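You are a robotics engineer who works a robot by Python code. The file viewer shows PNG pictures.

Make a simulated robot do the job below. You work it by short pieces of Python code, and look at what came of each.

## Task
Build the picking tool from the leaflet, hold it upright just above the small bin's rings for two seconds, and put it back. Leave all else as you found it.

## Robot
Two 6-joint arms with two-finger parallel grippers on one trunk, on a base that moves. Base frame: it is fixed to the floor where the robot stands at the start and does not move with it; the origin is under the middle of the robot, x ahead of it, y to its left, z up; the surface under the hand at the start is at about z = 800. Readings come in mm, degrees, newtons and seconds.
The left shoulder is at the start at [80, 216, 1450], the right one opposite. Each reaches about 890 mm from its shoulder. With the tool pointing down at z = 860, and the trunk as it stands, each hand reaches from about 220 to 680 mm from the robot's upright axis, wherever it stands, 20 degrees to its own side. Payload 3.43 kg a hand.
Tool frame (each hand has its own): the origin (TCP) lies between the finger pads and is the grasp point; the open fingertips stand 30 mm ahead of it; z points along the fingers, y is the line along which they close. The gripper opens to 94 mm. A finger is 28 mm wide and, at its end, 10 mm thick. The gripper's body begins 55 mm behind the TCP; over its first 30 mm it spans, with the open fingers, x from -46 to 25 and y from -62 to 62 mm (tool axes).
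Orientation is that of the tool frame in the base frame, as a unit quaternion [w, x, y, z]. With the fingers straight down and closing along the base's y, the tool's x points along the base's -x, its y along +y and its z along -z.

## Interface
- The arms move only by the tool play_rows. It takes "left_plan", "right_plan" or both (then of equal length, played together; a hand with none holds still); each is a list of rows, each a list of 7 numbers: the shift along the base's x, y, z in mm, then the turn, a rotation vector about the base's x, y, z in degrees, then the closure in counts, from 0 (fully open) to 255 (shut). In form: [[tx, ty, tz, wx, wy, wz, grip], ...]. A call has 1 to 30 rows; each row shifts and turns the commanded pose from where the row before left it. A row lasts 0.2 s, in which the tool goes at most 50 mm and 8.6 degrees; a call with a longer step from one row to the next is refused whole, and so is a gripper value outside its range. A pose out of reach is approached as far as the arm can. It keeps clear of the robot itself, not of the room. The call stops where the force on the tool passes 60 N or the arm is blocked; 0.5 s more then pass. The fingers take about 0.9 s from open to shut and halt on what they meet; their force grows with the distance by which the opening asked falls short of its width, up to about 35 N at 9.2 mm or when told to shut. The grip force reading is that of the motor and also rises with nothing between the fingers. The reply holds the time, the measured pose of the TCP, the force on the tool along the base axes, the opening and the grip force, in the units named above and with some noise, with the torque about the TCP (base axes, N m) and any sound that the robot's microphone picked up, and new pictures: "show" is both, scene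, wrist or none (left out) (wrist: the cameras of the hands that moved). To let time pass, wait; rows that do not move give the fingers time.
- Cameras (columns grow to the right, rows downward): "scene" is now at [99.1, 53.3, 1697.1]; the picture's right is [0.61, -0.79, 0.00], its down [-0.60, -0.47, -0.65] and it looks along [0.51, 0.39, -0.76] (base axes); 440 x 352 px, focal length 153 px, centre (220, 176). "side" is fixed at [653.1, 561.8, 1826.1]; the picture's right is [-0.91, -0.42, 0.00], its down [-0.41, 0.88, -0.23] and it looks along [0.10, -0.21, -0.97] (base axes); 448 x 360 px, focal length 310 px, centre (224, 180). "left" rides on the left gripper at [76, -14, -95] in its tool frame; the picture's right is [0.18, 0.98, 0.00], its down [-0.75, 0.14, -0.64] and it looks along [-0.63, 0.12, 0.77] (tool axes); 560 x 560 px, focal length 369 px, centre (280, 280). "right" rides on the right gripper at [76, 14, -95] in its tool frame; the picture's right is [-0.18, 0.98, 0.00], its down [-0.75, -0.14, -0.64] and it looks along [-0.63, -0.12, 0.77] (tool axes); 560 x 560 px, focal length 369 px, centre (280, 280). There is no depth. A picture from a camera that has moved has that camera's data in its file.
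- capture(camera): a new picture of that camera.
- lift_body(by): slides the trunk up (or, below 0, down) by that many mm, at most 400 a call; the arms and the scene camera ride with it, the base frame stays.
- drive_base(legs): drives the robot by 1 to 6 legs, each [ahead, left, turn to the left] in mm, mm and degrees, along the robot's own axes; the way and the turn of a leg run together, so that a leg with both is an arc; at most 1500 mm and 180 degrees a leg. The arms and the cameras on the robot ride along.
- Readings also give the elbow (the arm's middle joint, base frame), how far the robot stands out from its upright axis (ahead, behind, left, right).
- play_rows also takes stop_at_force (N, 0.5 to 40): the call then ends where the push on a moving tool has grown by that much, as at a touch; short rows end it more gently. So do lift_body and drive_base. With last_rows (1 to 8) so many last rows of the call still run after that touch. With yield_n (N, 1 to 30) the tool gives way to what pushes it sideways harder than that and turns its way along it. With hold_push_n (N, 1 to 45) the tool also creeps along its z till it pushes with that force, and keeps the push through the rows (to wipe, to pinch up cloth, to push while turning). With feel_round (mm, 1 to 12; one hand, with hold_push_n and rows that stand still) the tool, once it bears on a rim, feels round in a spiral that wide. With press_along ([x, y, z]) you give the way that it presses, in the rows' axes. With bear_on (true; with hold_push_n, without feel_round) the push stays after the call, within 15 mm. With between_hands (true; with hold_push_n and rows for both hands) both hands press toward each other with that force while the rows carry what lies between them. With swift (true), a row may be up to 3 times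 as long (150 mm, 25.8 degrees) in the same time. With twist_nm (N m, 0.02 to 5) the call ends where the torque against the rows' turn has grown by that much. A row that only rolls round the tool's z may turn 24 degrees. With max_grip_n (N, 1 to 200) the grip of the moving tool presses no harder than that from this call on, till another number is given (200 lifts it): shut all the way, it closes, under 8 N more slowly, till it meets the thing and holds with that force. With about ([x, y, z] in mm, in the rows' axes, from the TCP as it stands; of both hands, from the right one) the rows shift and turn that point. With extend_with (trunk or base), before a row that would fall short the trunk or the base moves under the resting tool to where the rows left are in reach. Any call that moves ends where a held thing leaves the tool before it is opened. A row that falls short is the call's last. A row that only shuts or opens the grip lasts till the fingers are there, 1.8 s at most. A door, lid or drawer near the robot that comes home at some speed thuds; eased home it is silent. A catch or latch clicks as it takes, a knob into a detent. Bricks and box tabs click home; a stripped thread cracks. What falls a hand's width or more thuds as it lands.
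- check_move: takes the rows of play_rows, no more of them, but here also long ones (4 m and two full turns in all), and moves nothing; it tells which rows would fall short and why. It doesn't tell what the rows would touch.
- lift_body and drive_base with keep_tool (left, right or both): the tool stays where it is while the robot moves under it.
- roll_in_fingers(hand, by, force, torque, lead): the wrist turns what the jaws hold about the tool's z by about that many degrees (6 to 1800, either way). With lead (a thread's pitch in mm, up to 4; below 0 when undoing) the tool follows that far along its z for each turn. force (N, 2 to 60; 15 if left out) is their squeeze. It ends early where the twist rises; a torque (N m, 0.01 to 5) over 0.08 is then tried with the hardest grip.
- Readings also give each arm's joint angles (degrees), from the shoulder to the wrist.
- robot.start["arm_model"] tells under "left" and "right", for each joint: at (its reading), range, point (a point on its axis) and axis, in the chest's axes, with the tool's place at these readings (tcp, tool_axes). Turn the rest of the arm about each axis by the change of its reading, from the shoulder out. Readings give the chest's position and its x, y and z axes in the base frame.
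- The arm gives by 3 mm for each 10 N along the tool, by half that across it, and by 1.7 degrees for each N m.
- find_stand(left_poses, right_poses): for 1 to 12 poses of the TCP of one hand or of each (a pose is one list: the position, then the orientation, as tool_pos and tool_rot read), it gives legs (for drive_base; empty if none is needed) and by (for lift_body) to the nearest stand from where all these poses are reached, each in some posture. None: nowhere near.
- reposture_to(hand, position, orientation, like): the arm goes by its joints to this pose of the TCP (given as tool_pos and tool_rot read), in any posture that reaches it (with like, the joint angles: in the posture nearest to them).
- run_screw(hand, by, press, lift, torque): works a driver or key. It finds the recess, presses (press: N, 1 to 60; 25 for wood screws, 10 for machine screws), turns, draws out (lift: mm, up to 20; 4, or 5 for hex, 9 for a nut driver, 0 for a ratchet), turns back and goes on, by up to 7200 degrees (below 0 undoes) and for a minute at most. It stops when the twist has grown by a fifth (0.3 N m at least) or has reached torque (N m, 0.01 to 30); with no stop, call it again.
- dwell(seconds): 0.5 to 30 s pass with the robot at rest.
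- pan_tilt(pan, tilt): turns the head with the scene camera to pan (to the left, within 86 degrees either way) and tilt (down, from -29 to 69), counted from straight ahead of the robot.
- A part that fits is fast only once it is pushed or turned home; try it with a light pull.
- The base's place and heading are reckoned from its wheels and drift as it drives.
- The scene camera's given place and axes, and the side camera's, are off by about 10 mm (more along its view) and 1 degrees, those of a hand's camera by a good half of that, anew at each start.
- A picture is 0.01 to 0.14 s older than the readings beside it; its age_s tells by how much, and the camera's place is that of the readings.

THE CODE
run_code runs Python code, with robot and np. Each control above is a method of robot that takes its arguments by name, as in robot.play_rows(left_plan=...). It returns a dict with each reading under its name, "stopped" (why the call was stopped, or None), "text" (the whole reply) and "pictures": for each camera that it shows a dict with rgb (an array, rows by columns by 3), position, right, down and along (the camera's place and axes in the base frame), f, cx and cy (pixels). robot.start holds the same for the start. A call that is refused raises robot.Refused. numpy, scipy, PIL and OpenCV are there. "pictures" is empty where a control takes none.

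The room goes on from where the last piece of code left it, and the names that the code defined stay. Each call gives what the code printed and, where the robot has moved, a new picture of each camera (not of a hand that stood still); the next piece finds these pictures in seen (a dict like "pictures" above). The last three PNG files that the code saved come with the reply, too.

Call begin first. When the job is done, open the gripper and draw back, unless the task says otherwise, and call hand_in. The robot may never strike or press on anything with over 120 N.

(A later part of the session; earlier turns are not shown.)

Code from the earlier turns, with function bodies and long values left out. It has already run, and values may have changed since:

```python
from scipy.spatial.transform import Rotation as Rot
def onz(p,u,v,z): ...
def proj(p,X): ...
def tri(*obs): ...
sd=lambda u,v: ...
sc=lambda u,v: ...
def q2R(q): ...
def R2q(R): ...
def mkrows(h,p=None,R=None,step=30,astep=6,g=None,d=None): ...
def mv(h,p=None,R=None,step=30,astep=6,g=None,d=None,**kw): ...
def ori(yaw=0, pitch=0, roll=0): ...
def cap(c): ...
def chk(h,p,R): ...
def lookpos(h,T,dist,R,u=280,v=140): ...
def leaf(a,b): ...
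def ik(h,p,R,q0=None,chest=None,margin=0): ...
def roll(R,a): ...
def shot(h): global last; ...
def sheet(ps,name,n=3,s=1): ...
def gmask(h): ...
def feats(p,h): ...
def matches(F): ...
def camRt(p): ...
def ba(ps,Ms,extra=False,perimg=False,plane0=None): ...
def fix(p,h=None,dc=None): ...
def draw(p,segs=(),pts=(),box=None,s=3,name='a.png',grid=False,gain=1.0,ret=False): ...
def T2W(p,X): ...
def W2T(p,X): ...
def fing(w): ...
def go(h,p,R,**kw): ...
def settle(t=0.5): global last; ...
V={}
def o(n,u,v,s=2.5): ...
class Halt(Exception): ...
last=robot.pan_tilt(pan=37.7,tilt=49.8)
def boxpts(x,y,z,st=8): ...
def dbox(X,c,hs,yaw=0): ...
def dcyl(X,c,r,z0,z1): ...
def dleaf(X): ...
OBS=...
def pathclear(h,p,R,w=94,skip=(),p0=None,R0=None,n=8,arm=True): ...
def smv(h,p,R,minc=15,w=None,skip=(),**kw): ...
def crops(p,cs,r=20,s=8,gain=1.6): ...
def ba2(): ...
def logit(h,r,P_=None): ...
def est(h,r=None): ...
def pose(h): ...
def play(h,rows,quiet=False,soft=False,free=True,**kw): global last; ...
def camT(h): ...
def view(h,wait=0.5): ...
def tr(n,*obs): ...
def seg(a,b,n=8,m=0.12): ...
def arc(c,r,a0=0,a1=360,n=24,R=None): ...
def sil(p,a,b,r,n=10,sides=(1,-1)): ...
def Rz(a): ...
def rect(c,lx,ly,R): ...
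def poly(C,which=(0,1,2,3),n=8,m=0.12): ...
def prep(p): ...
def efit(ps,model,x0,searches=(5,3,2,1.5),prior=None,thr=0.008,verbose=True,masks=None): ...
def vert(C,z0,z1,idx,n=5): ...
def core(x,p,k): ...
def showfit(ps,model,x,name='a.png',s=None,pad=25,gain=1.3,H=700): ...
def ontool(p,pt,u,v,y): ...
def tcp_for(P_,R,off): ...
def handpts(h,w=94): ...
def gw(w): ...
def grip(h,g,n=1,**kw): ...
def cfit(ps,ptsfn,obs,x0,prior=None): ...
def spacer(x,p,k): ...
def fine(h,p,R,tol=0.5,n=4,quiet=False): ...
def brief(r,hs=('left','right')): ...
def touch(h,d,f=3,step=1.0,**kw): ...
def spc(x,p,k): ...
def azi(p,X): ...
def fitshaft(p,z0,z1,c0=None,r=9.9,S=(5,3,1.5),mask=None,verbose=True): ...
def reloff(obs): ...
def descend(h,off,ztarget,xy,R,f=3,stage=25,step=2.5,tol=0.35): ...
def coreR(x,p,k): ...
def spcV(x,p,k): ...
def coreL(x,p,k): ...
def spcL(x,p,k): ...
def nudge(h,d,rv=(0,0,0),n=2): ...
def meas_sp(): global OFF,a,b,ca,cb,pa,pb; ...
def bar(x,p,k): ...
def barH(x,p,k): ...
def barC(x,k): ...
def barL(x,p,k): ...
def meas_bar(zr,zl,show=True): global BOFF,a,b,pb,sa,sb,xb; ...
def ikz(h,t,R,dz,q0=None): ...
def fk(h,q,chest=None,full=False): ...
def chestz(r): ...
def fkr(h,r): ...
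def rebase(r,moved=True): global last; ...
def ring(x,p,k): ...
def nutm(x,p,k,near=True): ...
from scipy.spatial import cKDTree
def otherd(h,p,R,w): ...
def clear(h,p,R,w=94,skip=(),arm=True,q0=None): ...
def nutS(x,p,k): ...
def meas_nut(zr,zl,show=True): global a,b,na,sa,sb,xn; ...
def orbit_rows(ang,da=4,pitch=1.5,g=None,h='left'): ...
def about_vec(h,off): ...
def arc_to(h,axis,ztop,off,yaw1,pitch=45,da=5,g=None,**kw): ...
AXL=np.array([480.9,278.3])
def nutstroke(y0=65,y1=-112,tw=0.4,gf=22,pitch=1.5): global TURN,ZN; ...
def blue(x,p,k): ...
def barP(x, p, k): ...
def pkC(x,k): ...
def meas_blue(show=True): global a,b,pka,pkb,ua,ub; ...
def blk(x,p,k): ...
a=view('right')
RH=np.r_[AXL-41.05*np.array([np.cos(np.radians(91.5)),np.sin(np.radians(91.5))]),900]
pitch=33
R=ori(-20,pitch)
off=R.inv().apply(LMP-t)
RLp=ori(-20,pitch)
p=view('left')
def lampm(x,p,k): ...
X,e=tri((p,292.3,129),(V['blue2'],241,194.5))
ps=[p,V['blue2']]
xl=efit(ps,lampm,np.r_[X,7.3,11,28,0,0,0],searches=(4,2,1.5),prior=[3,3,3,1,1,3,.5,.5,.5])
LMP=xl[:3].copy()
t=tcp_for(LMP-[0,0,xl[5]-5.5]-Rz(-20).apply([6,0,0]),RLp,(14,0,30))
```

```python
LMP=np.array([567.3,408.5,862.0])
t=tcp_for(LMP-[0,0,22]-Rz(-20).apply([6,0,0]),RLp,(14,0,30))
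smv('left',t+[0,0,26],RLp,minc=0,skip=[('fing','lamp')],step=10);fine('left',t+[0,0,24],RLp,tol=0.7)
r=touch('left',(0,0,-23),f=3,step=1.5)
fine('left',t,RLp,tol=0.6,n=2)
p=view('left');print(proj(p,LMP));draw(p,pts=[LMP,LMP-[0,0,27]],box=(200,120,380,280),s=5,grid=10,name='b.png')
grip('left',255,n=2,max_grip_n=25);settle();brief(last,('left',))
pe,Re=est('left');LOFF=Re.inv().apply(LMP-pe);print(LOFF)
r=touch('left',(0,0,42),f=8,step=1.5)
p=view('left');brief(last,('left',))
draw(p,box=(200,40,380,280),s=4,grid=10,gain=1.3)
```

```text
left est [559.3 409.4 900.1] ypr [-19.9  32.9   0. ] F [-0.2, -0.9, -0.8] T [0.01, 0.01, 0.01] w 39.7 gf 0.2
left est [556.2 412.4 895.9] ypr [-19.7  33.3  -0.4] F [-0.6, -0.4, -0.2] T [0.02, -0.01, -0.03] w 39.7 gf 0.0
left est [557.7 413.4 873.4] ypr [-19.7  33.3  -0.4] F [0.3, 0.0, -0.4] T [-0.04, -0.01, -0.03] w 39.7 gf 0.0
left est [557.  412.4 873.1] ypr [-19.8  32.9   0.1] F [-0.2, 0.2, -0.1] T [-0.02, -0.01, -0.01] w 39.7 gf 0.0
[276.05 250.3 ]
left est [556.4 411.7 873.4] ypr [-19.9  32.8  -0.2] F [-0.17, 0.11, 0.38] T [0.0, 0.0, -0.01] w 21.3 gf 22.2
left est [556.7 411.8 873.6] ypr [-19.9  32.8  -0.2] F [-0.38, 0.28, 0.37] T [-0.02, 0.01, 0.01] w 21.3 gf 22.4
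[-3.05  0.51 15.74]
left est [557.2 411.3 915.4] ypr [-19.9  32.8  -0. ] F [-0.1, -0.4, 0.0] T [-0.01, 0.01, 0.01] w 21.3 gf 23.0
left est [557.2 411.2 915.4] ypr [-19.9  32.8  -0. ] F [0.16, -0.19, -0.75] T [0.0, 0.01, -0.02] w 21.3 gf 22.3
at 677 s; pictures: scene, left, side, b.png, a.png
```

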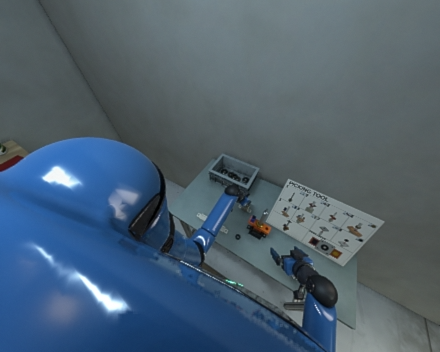

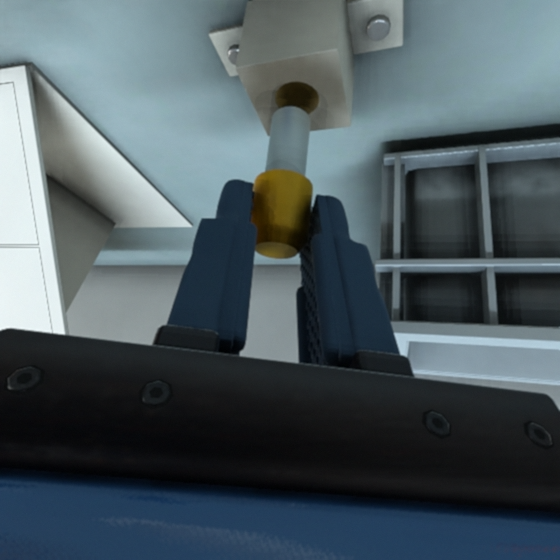

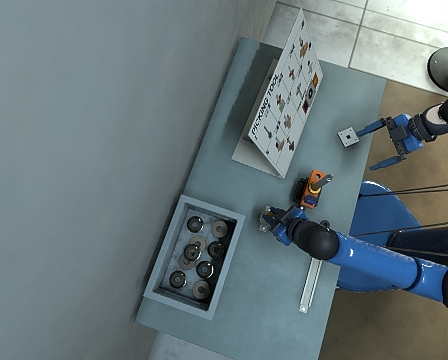

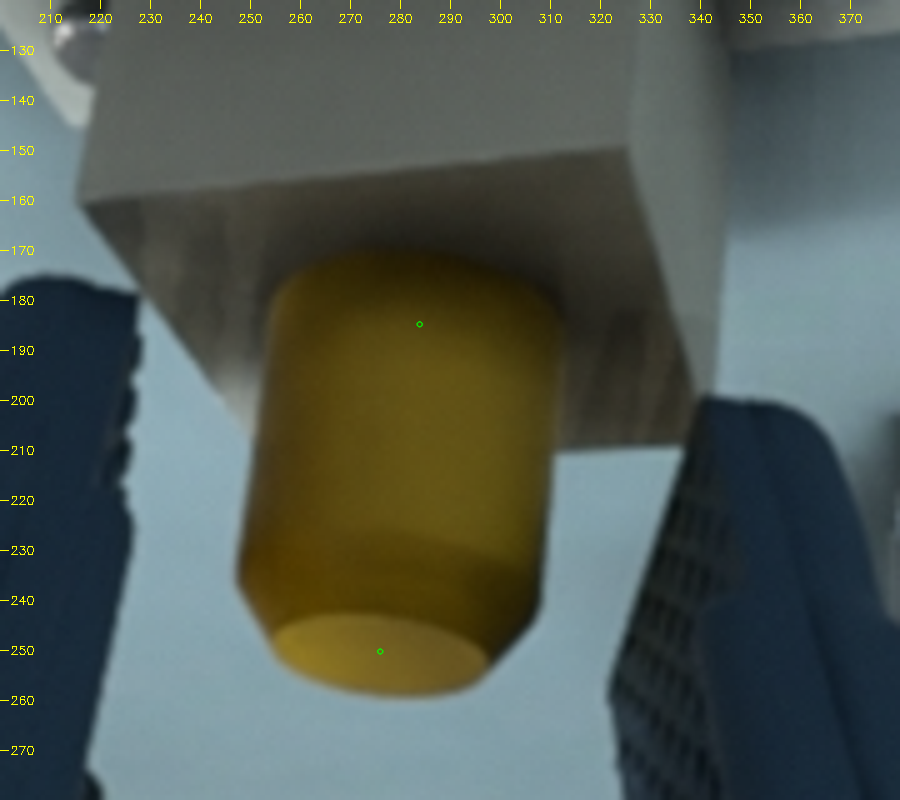

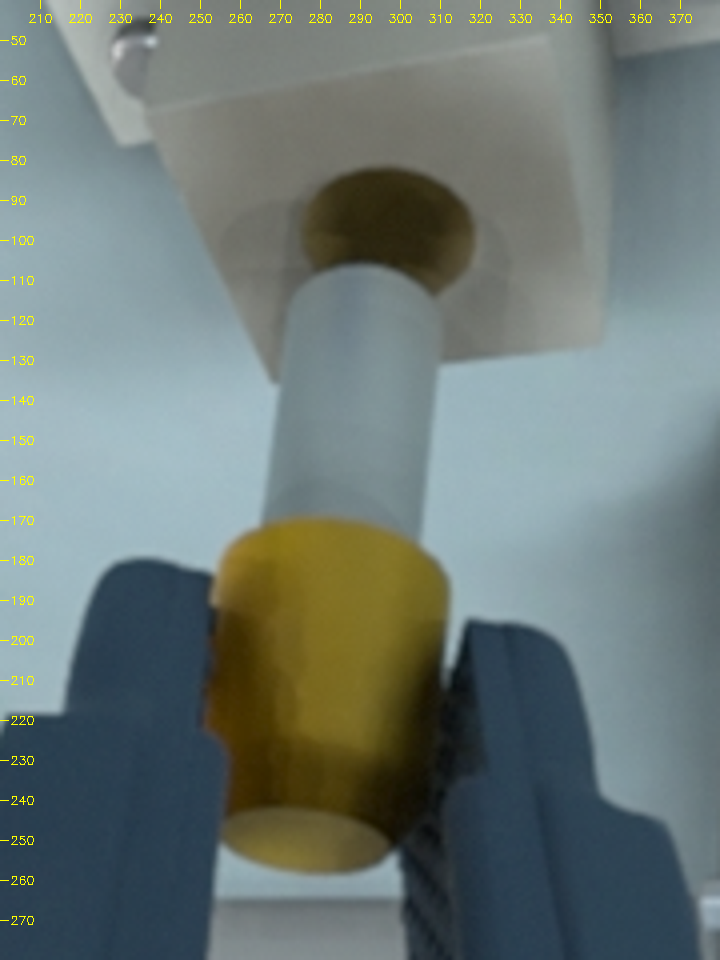

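```python
def stem(x,p,k):
    c=x[:3];R=Rot.from_euler('xy',x[4:6],degrees=True);up_=R.apply([0,0,1]);v=p['position'][:2]-c[:2];a0=np.degrees(np.arctan2(v[1],v[0]))
    return np.vstack([arc(c,x[3]-.4,a0-65,a0+65,12,R=R),sil(p,c+up_*2,c+up_*22,x[3],10),arc(c+up_*x[6],10.9,a0-60,a0+60,10,R=R),sil(p,c+up_*(x[6]+1),c+up_*(x[6]+5),10.9,3),arc(c+up_*(x[6]+27.3),7.4,a0+120,a0+240,8,R=R)])
c0=T2W(p,LOFF)
xt=efit([p],stem,np.r_[c0-[0,0,57],8,0,0,30],searches=(5,3,2,1.5),prior=[.7,.7,5,1,.5,.5,5]);showfit([p],stem,xt,H=800)
SOFF=W2T(p,xt[:3]);print(SOFF,xt[:3]-c0)
hm=lambda x,p,k:arc(x[:3],x[3],n=24)
print(efit([p],hm,np.r_[LMP[:2],835,8.7],searches=(4,2,1.5),prior=[5,5,.1,1]))
smv('right',(440,-130,1020),ori(40,35))
smv('left',(530,420,985),ori(0,32.8))
smv('left',(410,385,975),ori(35,32.8))
smv('left',(385,270,965),ori(55,32.8))
smv('left',(440,195,975),ori(65,32.8),minc=10)
RLp=ori(65,32.8)
t=tcp_for(RH+[0,0,10],RLp,SOFF);print(t)
smv('left',t,RLp,minc=7,step=12);fine('left',t,RLp,tol=0.7)
```

```text
fit [567.83 407.24 846.34   7.82   0.36   2.39  30.26] med 0.13 n 62
[27.8  -0.14 64.23] [  0.05  -0.71 -57.47]
fit [569.34 408.33 835.     9.02] med 0.11 n 25
[569.34 408.33 835.     9.02]
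right est [ 438.6 -131.2 1020.1] ypr [40.3 35.2 -0. ] F [0.7, -0.4, 0.2] T [-0.01, 0.02, 0.0] w 93.5 gf 0.1
left est [528.5 418.8 985.1] ypr [-0.5 32.9  0. ] F [0.0, -0.1, -0.7] T [0.04, -0.05, 0.01] w 21.3 gf 22.4
left est [411.3 385.9 973.8] ypr [34.7 32.7 -0.1] F [0.7, 0.4, -1.3] T [-0.01, -0.01, -0.04] w 21.3 gf 22.5
left est [388.2 271.6 965.5] ypr [54.9 32.7  0.3] F [0.1, 0.3, 0.2] T [0.02, 0.01, 0.06] w 21.3 gf 22.5
left est [439.1 194.6 976.6] ypr [64.8 32.7  0.3] F [-0.3, -0.7, -1.4] T [-0.01, 0.02, -0.02] w 21.3 gf 22.5
[477.02 226.97 979.05]
left est [473.8 225.9 978.8] ypr [65.  33.1  0. ] F [0.4, 0.2, 0.3] T [0.03, -0.01, 0.01] w 21.3 gf 22.8
left est [476.3 227.4 979.2] ypr [64.9 32.7 -0. ] F [0.8, 0.5, 0.0] T [0.04, 0.0, 0.01] w 21.3 gf 23.0
at 689 s; pictures: scene, right, left, side, a.png
```

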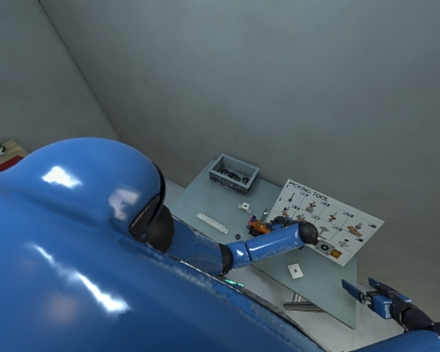

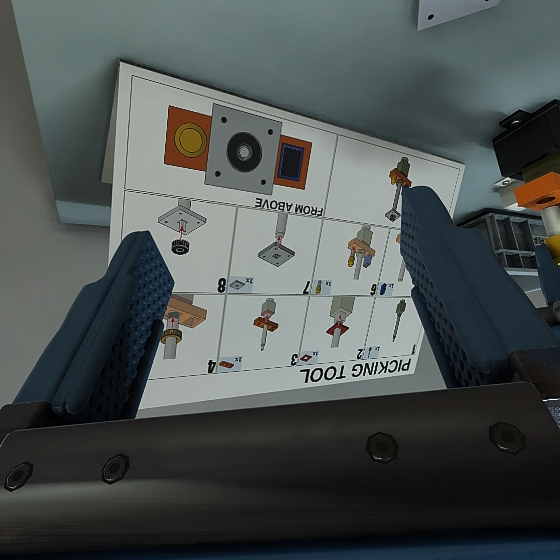

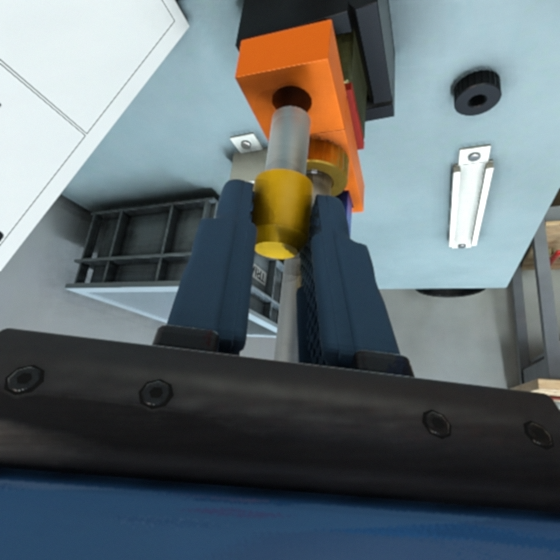

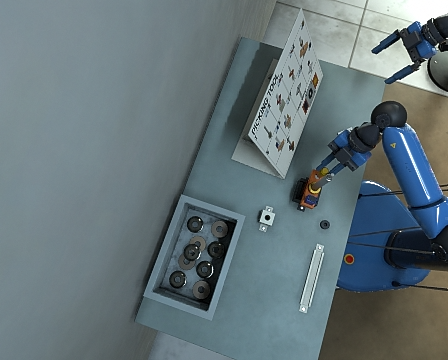

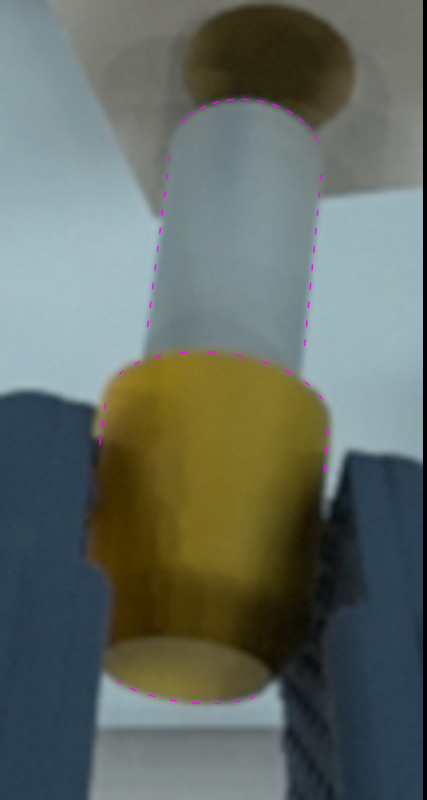

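```python
ql=np.array(last['left_joint angles']);ptl=fk('left',ql,full=True)[2];FL=np.vstack([np.linspace(ptl[3],ptl[5],15),np.linspace(ptl[5],est('left')[0],10)])
for yaw in (110,120,130):
  for pit in (40,55):
   for dist in (230,290):
    RR=ori(yaw,pit);tr_=lookpos('right',RH+[0,0,10],dist,RR,280,170);q,e=ik('right',tr_,RR,q0=[0,30,0,60,50,-100,-100])
    pr_=fk('right',q,full=True)[2];FR_=np.vstack([np.linspace(pr_[3],pr_[5],15)])
    print(yaw,pit,dist,tr_,q,round(e),clear('right',tr_,RR,q0=q)[:2],'arms',round(cKDTree(FL).query(FR_)[0].min()))
```

```text
110 40 230 [508.01 156.35 990.46] [  -6.78   19.83    0.     81.33   40.87 -107.1   -92.93] 0 [(-1.9, 'hand', 'other hand'), (79.4, 'fing', 'leaf')] arms 109
110 40 290 [ 522.02  104.75 1017.69] [  -0.55   22.14    0.     82.73   41.48 -113.89  -95.19] 0 [(-1.4, 'hand', 'other hand'), (82.4, 'fing', 'leaf')] arms 147
110 55 230 [514.15 139.5  965.73] [  -0.63   23.01    0.     64.94   52.95 -104.64 -103.15] 0 [(6.2, 'hand', 'other hand'), (63.1, 'body', 'leaf')] arms 154
110 55 290 [529.94  82.98 978.24] [   5.74   26.33    0.     61.95   51.61 -109.89 -106.96] 0 [(27.0, 'hand', 'other hand'), (57.6, 'body', 'leaf')] arms 187
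120 40 230 [521.67 162.1  990.46] [  -8.05   26.15    0.     71.52   39.34 -109.99 -102.24] 0 [(1.1, 'hand', 'other hand'), (70.2, 'fing', 'leaf')] arms 101
120 40 290 [ 544.42  113.71 1017.69] [  -2.51   29.59    0.     70.62   39.22 -115.   -105.04] 2 [(-1.816685407884018, 'IK', 'fail'), (19.2, 'hand', 'other hand')] arms 136
120 55 230 [530.63 146.57 965.73] [  -2.68   32.56    0.     49.23   49.47 -106.98 -113.3 ] 0 [(22.3, 'hand', 'other hand'), (34.7, 'cam', 'leaf')] arms 136
120 55 290 [556.    93.66 978.24] [   2.85   38.77    0.     40.49   46.74 -109.34 -119.12] 0 [(20.7, 'cam', 'leaf'), (24.9, 'body', 'leaf')] arms 168
130 40 230 [534.12 170.13 990.46] [  -9.8    32.83    0.     60.43   36.63 -111.58 -112.06] 0 [(9.9, 'hand', 'other hand'), (40.9, 'cam', 'leaf')] arms 89
130 40 290 [ 564.93  126.43 1017.69] [  -4.95   38.06    0.     56.07   35.55 -115.   -115.74] 1 [(28.9, 'cam', 'leaf'), (32.3, 'hand', 'other hand')] arms 124
130 55 230 [545.64 156.4  965.73] [  -5.15   49.05    0.     17.98   43.34 -102.05 -129.5 ] 0 [(0.9, 'cam', 'leaf'), (1.7, 'body', 'leaf')] arms 127
130 55 290 [579.81 108.69 978.24] [  -0.29   53.98    0.     12.49   40.29 -101.34 -133.36] 13 [(-12.907832617557728, 'IK', 'fail'), (-3.9, 'body', 'leaf')] arms 170
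at 689 s; pictures: none, as the robot has not moved
```

```python
def holem(x,p,k):
    v=p['position'][:2]-x[:2];a0=np.degrees(np.arctan2(v[1],v[0]))
    return arc(x[:3],x[3],a0-110,a0+110,24)
p=view('left');X=onz(p,292,100,900);print(X)
xh=efit([p],holem,np.r_[X,8.5],searches=(4,2,1.5),prior=[5,5,.01,.5])
xt=efit([p],stem,np.r_[T2W(p,SOFF),xt[3:]],searches=(2,1.5),prior=[.3,.3,.3,.1,1,1,.1]);print(W2T(p,xt[:3]))
showfit([p],lambda x,p,k:np.vstack([holem(xh,p,k),stem(xt,p,k)]),0,H=800)
e=xt[:2]-xh[:2];print(e)
nudge('left',(-e[0],-e[1],-6))
p=view('left');xh=efit([p],holem,xh,searches=(3,2,1.5),prior=[5,5,.01,.5]);print(T2W(p,SOFF)-xh[:3])
draw(p,box=(250,60,340,150),s=9,grid=10,gain=1.3,name='b.png')
```

```text
[481.96 237.73 900.  ]
fit [482.33 238.78 900.     8.2 ] med 0.06 n 28
fit [480.96 237.39 910.43   8.12  -1.23   1.07  30.29] med 0.24 n 63
[27.77 -0.01 63.92]
[-1.37 -1.39]
fit [483.14 238.54 900.     8.27] med 0.08 n 28
[ 0.55 -0.93  4.76]
at 691 s; pictures: scene, left, side, a.png, b.png
```

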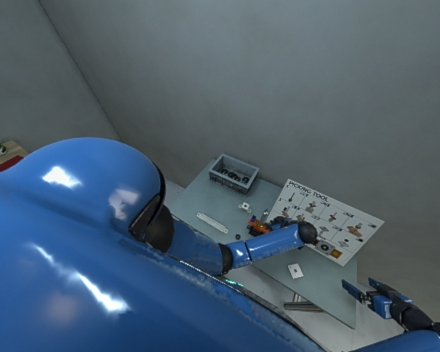

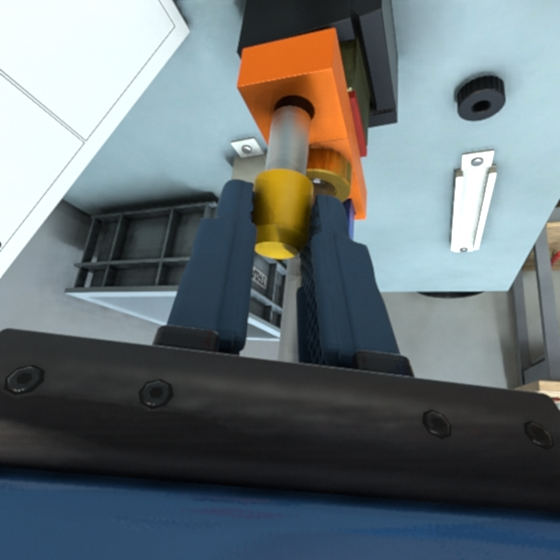

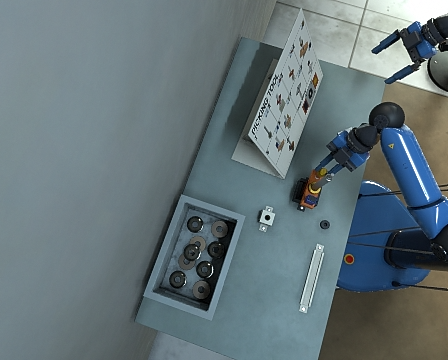

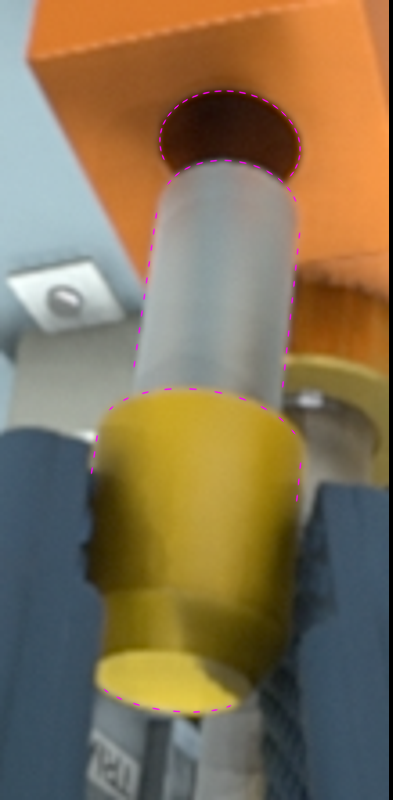

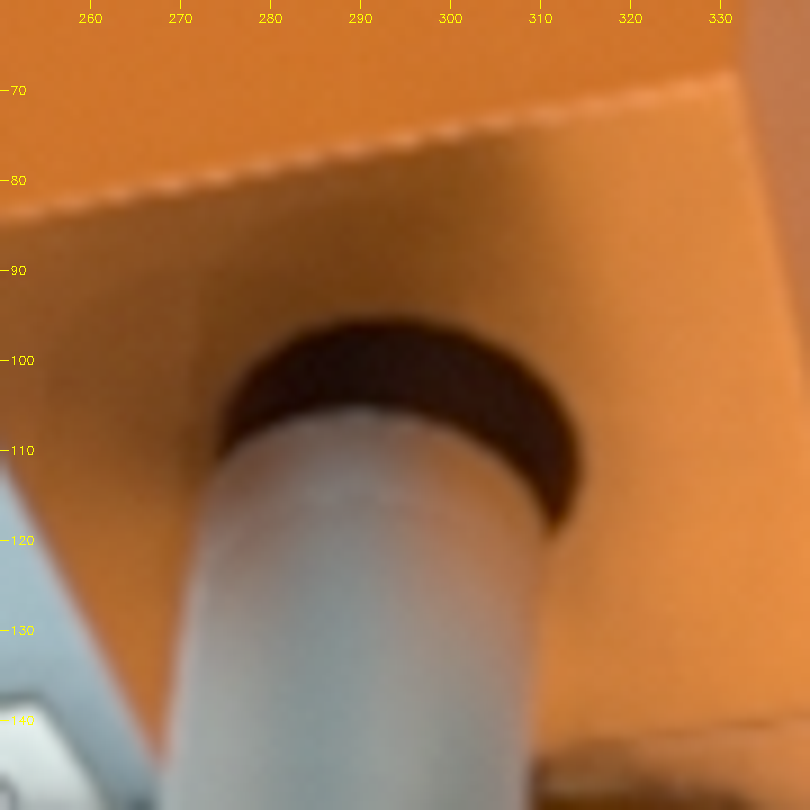

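```python
touch('left',(-0.85,0.35,-2.5),f=2.5,step=0.5)
p=view('left');xh=efit([p],holem,xh,searches=(3,2,1.5),prior=[5,5,.01,.1]);d=T2W(p,SOFF)-xh[:3];lat=np.array([-.906,.423]);print(d,d[:2]@lat)
c=-(d[:2]@lat)*0.7*lat
r=touch('left',(*c,-8),f=2.5,step=0.5)
p=view('left');print(T2W(p,SOFF));brief(last,('left',))
draw(p,box=(250,70,340,160),s=9,grid=10,gain=1.3,name='b.png')
```

```text
left est [478.1 228.9 970.9] ypr [64.9 32.7 -0.1] F [-0.5, 0.1, 0.2] T [0.02, -0.01, 0.03] w 21.3 gf 22.6
fit [482.9  238.55 900.     8.3 ] med 0.11 n 28
[-0.1   0.68  1.32] 0.3800761406513785
left est [477.6 229.6 970.3] ypr [64.9 32.7 -0. ] F [-0.1, 0.1, 1.2] T [0.03, 0.0, 0.04] w 21.3 gf 22.6
STOPPED stopped in row 4 (left hand): the force on the tool changed by as much as was asked; the commanded pose now lies on the row's line, as far along as the tool got
  >> stopped in row 4 (left hand): the force on the tool changed by as much as was asked; the commanded pose now lies on the row's line, as far along as the tool got
[482.47 239.9  901.29]
left est [477.6 229.6 970.3] ypr [64.9 32.7 -0. ] F [-0.1, -0.16, 0.66] T [0.0, -0.03, 0.04] w 21.3 gf 22.3
at 695 s; pictures: scene, left, side, b.png
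```

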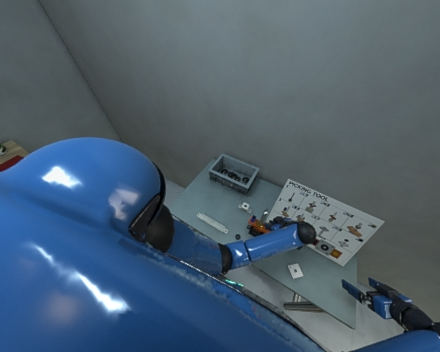

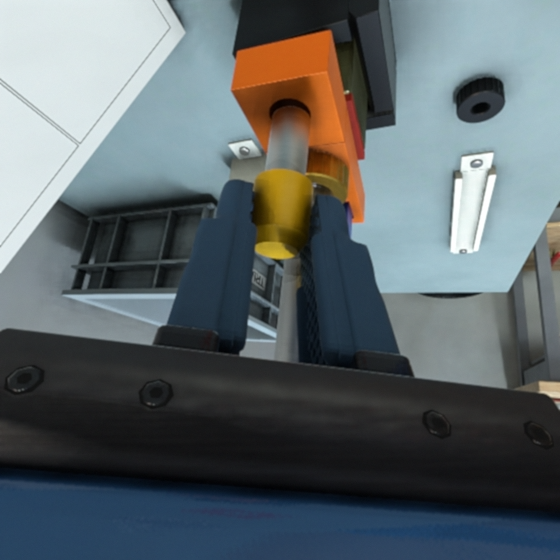

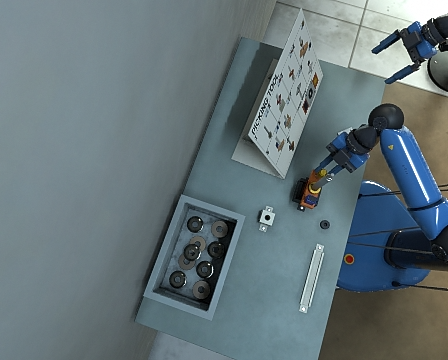

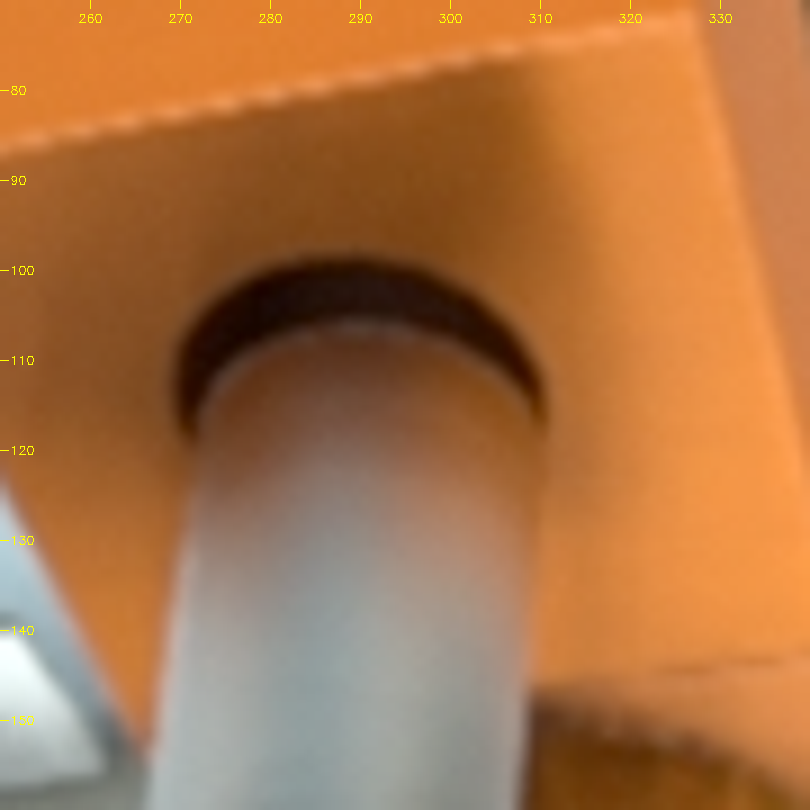

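```python
import inspect
print(est('left')); print(SOFF,LOFF,RH); print(T2W('left',SOFF) if False else '')
print(last['text'])
```

```text
(array([477.6 , 229.58, 970.33]), Rotation.from_matrix(array([[-0.36, -0.91,  0.23],
                            [-0.76,  0.42,  0.49],
                            [-0.54, -0.  , -0.84]])))
[27.8  -0.14 64.23] [-3.05  0.51 15.74] [481.97 237.26 900.  ]

time_s: 694.7
left_tool_pos: [477.3, 228.8, 970.6]
left_tool_rot: [0.238, -0.515, 0.81, 0.151]
left_wrist_force: [0.1, 0.9, 0.6]
left_mean force: [-0.1, -0.16, 0.66]
left_ft_torque: [0.0, -0.03, 0.04]
left_grip_width: 21.3
left_gripper_force: 22.3
left_joint angles: [-38.5, 15.0, 0.0, 87.7, -33.6, -108.0, 94.5]
left_elbow: [182.3, 327.3, 1108.5]
right_tool_pos: [437.2, -131.1, 1019.9]
right_tool_rot: [0.284, -0.328, 0.895, 0.103]
right_wrist_force: [0.2, 0.4, -0.6]
right_mean force: [-0.29, 0.02, -0.22]
right_ft_torque: [0.01, 0.0, 0.0]
right_grip_width: 93.5
right_gripper_force: 0.1
right_joint angles: [34.4, -2.4, 0.0, 117.7, 34.6, -102.2, -63.3]
right_elbow: [100.5, -35.7, 1086.1]
trunk travel left (down, up): [-781.0, 59.0]
robot x, y, heading: [0.8, 192.2, -0.1]
stands out: [517.0, 332.0, 323.0, 461.0]
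chest position: [0.8, 193.0, 1449.3]
chest axes: [[1.0, -0.0022, -0.0001], [0.0022, 1.0, 0.0001], [0.0001, -0.0001, 1.0]]
head pan, tilt: [37.7, 49.8]
at 695 s; pictures: none, as the robot has not moved
```

```python
nudge('left',[0,0,2.0])
nudge('left',[-0.42*2.8+0.27,-0.91*2.8-0.13,0])
p=view('left'); print(p['tp'],T2W(p,SOFF)); brief(last,('left',))
c=proj(p,T2W(p,SOFF)); print(c)
draw(p,box=(c[0]-50,c[1]-45,c[0]+50,c[1]+55),s=8,name='a.png',grid=10,gain=1.3)
```

```text
[476.65 226.16 973.35] [481.46 236.33 904.28]
left est [476.7 226.2 973.4] ypr [64.9 32.7 -0. ] F [0.01, -0.25, -0.48] T [0.01, 0.02, 0.01] w 21.3 gf 22.4
[291.43 119.18]
at 697 s; pictures: scene, side, a.png
```

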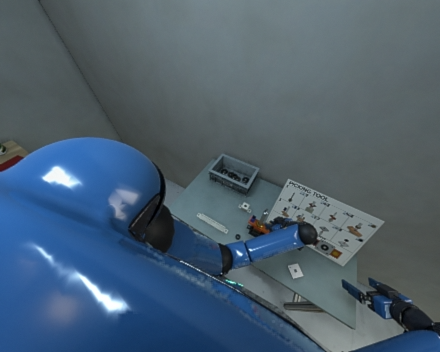

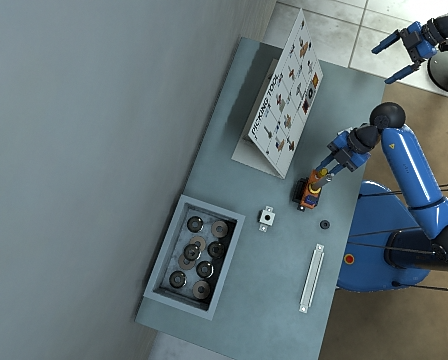

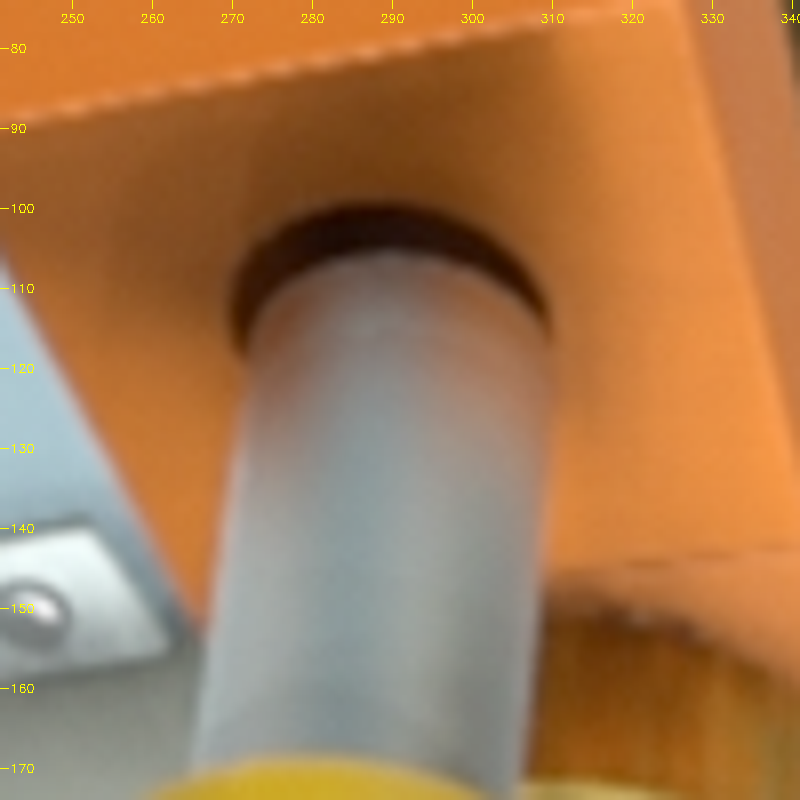

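```python
nudge('left',[0.55,-0.15,0])
touch('left',[0,0,-6],f=3,step=0.6)
p=view('left'); print(p['tp'],T2W(p,SOFF)); brief(last,('left',))
c=proj(p,T2W(p,SOFF)); print(c)
draw(p,box=(c[0]-50,c[1]-45,c[0]+50,c[1]+55),s=8,name='a.png',grid=10,gain=1.3)
```

```text
left est [477.6 225.4 970.5] ypr [64.9 32.7 -0. ] F [0.8, 0.6, 1.2] T [0.0, -0.04, -0.01] w 21.3 gf 23.1
STOPPED stopped in row 6 (left hand): the force on the tool changed by as much as was asked; the commanded pose now lies on the row's line, as far along as the tool got
  >> stopped in row 6 (left hand): the force on the tool changed by as much as was asked; the commanded pose now lies on the row's line, as far along as the tool got
[476.79 226.14 969.51] [481.55 236.34 900.43]
left est [476.8 226.1 969.5] ypr [64.9 32.7 -0. ] F [0.0, -0.6, 0.48] T [0.01, 0.0, 0.02] w 21.3 gf 22.1
[291.43 119.18]
at 700 s; pictures: scene, left, side, a.png
```

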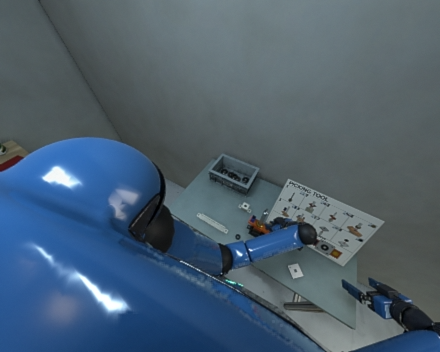

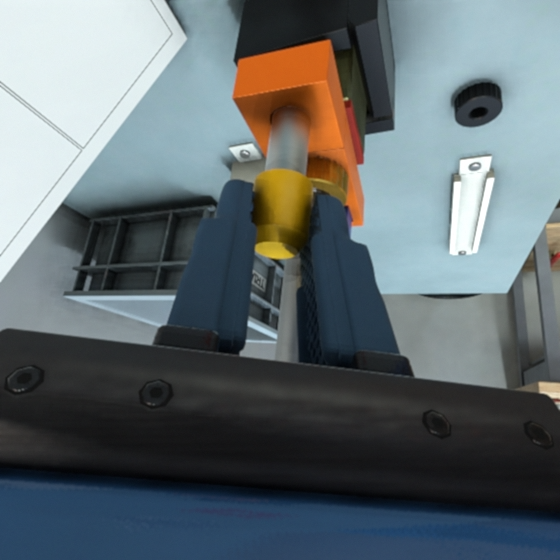

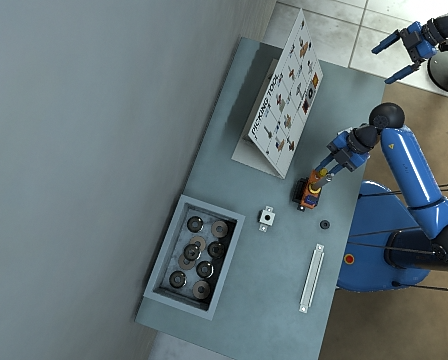

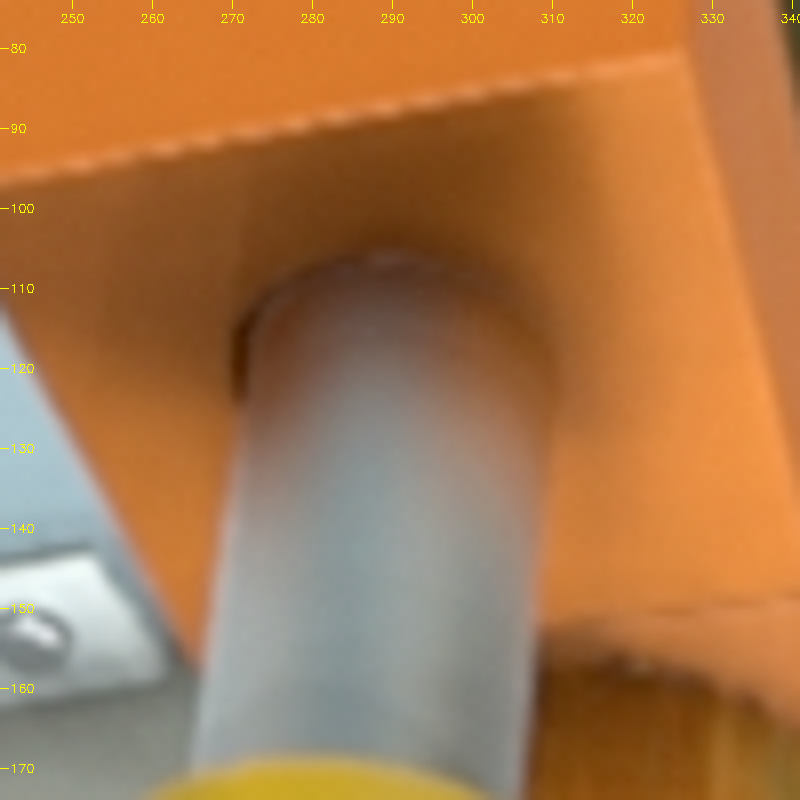

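```python
nudge('left',[0.65,0.45,0.6])
touch('left',[0,0,-6],f=3,step=0.6)
p=view('left'); print(p['tp'],T2W(p,SOFF)); brief(last,('left',))
c=proj(p,T2W(p,SOFF)); print(c)
draw(p,box=(c[0]-50,c[1]-45,c[0]+50,c[1]+55),s=8,name='a.png',grid=10,gain=1.3)
```

```text
left est [477.8 227.  964.9] ypr [64.9 32.7 -0. ] F [0.3, 0.1, -0.9] T [0.02, 0.0, 0.0] w 21.3 gf 22.5
[478.14 227.04 965.59] [482.89 237.31 896.53]
left est [478.1 227.  965.6] ypr [64.9 32.7 -0. ] F [-0.05, 0.19, -0.5] T [0.01, 0.02, 0.0] w 21.3 gf 22.3
[291.43 119.18]
at 703 s; pictures: scene, left, side, a.png
```

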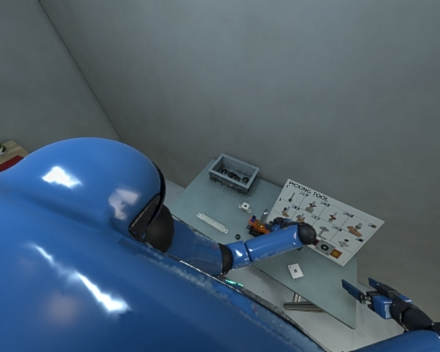

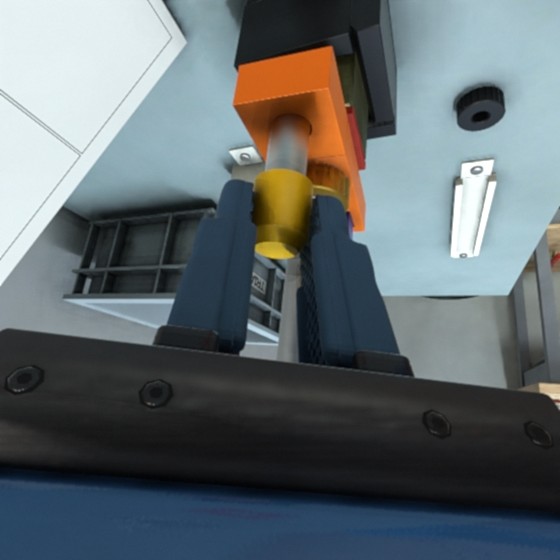

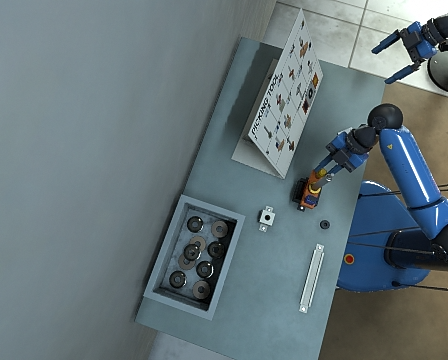

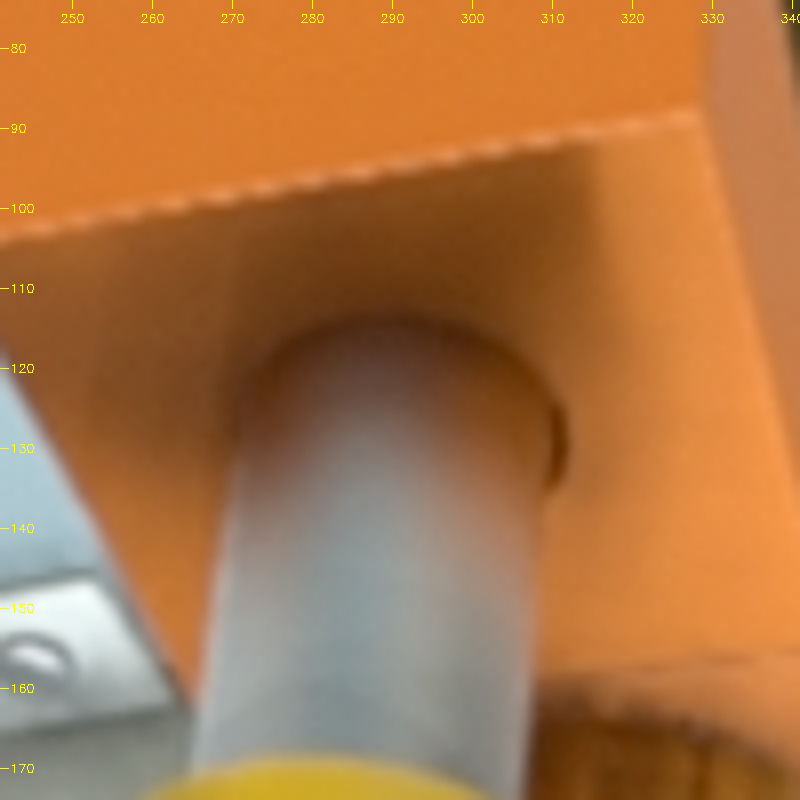

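```python
ok=descend('left',SOFF,868,(482.5,237.3),RLp,f=4,stage=10,step=1.5)
p=view('left'); print(ok,p['tp'],T2W(p,SOFF)); brief(last,('left',))
draw(p,box=(220,90,380,270),s=5,name='a.png',grid=20,gain=1.3)
```

```text
part [482.02 236.2  886.86] F [0.7, -0.5, -0.7]
part [482.87 237.02 877.27] F [0.5, -0.9, 0.6]
left est [478.2 226.3 938.6] ypr [65.4 33.   0.5] F [-0.7, 0.0, 1.7] T [0.01, -0.11, 0.08] w 21.3 gf 22.6
STOPPED stopped in row 7 (left hand): the force on the tool changed by as much as was asked; the commanded pose now lies on the row's line, as far along as the tool got
  >> heard: snap
  >> stopped in row 7 (left hand): the force on the tool changed by as much as was asked; the commanded pose now lies on the row's line, as far along as the tool got
part [482.68 237.07 869.63] F [-0.7, 0.0, 1.7]
False [477.34 226.56 938.48] [482.03 237.09 869.46]
left est [477.3 226.6 938.5] ypr [65.4 32.9  0. ] F [0.35, 0.06, 0.97] T [-0.06, -0.16, -0.01] w 21.3 gf 22.8
at 709 s; pictures: scene, left, side, a.png
```

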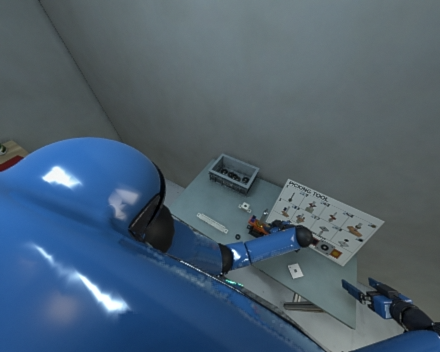

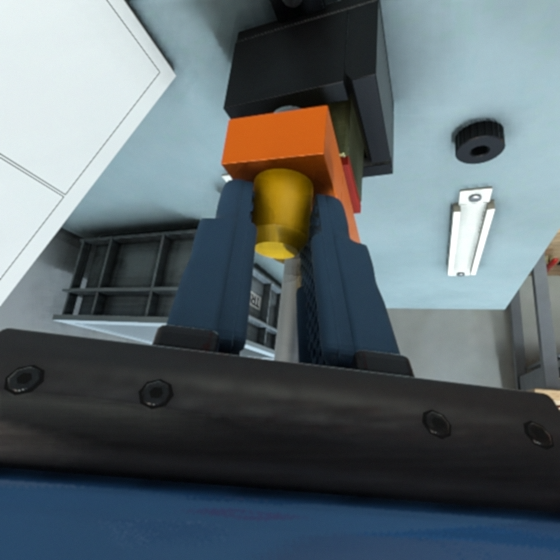

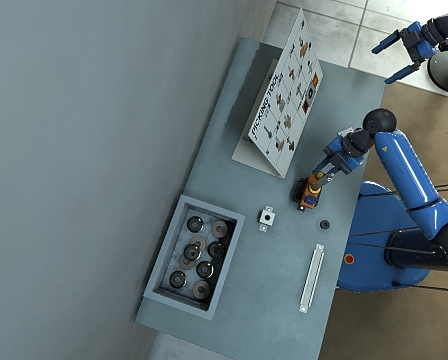

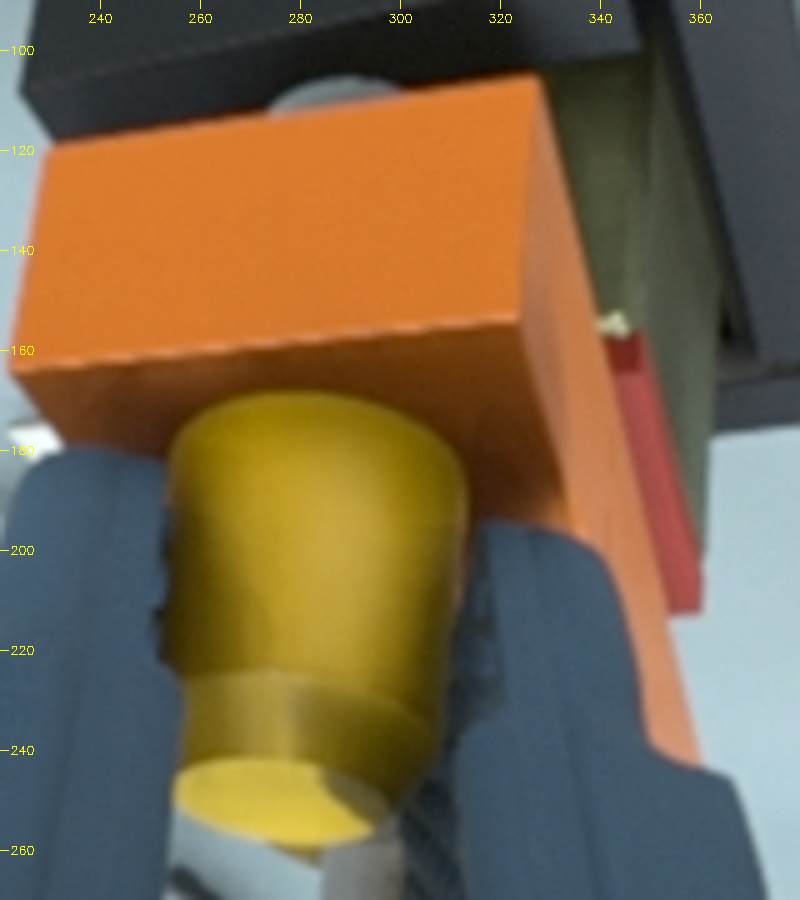

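```python
touch('left',[0,0,-4],f=7,step=0.5); settle(); brief(last,('left',)); print(last['left_mean force'])
z0=est('left')[0][2]
touch('left',[0,0,3.5],f=7,step=0.5); settle(); brief(last,('left',)); print(last['left_mean force'])
p=view('left')
draw(p,box=(220,90,380,270),s=5,name='a.png',grid=20,gain=1.3)
```

```text
left est [477.9 225.6 938.6] ypr [65.3 33.   0.2] F [1.0, 0.9, 1.0] T [0.04, -0.1, 0.01] w 21.3 gf 22.4
STOPPED stopped in row 8 (left hand): the force on the tool changed by as much as was asked; the commanded pose now lies on the row's line, as far along as the tool got
  >> stopped in row 8 (left hand): the force on the tool changed by as much as was asked; the commanded pose now lies on the row's line, as far along as the tool got
left est [477.6 225.8 938.1] ypr [65.3 33.   0.2] F [0.23, 0.61, 1.48] T [0.07, -0.09, 0.01] w 21.3 gf 22.7
[0.23, 0.61, 1.48]
left est [477.5 227.  939.1] ypr [65.5 32.8  0.1] F [0.6, -0.1, -3.0] T [-0.14, -0.07, -0.01] w 21.3 gf 22.4
STOPPED stopped in row 7 (left hand): the force on the tool changed by as much as was asked; the commanded pose now lies on the row's line, as far along as the tool got
  >> stopped in row 7 (left hand): the force on the tool changed by as much as was asked; the commanded pose now lies on the row's line, as far along as the tool got
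left est [477.5 227.  939.1] ypr [65.5 32.8  0.1] F [0.23, -0.59, -2.82] T [-0.14, -0.06, 0.02] w 21.3 gf 22.7
[0.23, -0.59, -2.82]
at 715 s; pictures: scene, side, a.png
```

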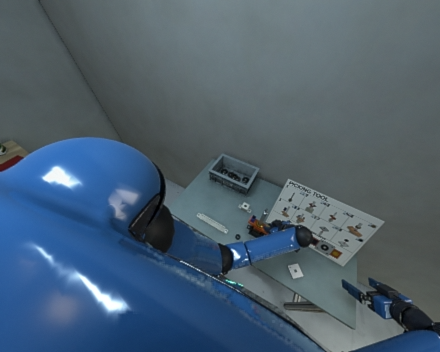

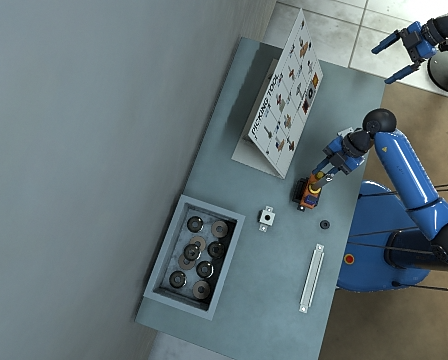

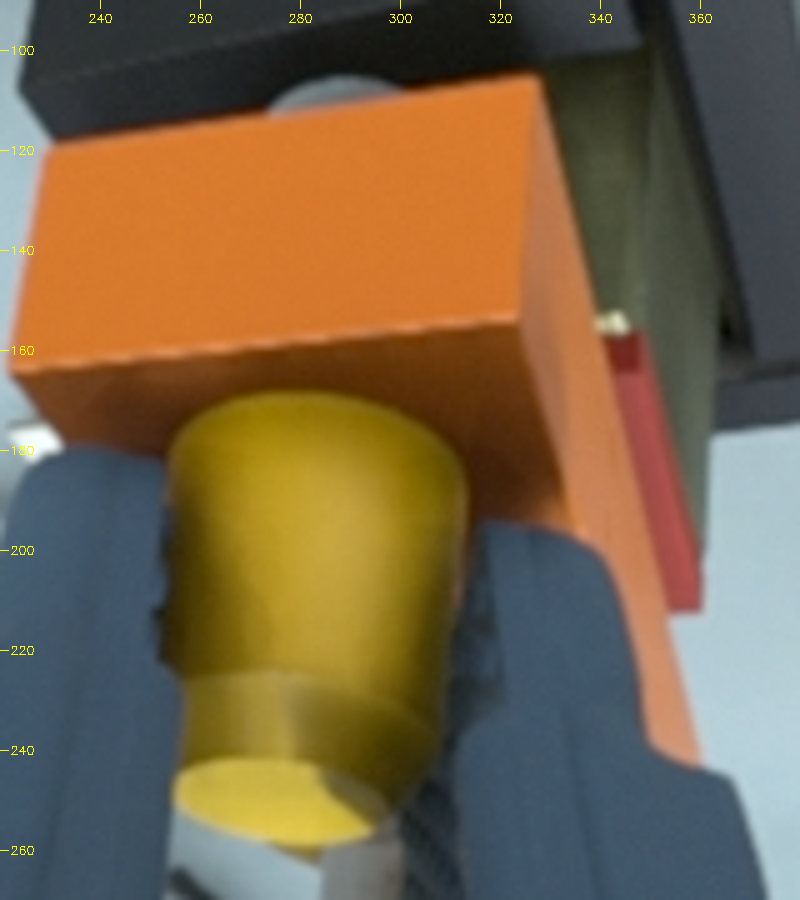

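```python
nudge('left',[0,0,-0.8]); settle(); print(last['left_mean force'])
grip('left',gw(32),3); settle(); print(last['left_mean force'], last['left_grip_width'])
touch('left',[-0.42*20,-0.91*20,12],f=4,step=4)
if not last['stopped']:
    mv('left',d=[-0.42*40,-0.91*40,40],step=15)
p=view('left'); V['lampdone']=p
draw(p,s=1.6,name='a.png',grid=40,gain=1.3)
```

```text
[-0.56, -1.27, 0.2]
left est [478.  227.1 937.7] ypr [65.4 33.   0.4] F [-0.35, -0.38, -0.02] T [0.02, 0.03, -0.01] w 31.7 gf 0.0
[0.01, -0.13, 0.15] 31.7
left est [469.9 209.1 950.9] ypr [65.4 32.9  0.3] F [0.1, -0.6, 0.1] T [-0.01, 0.01, -0.01] w 31.7 gf 0.1
left est [451.8 170.6 990.8] ypr [65.4 32.9  0.3] F [-0.2, 0.1, 0.0] T [0.0, 0.01, -0.01] w 31.7 gf 0.1
at 721 s; pictures: scene, left, side, a.png
```

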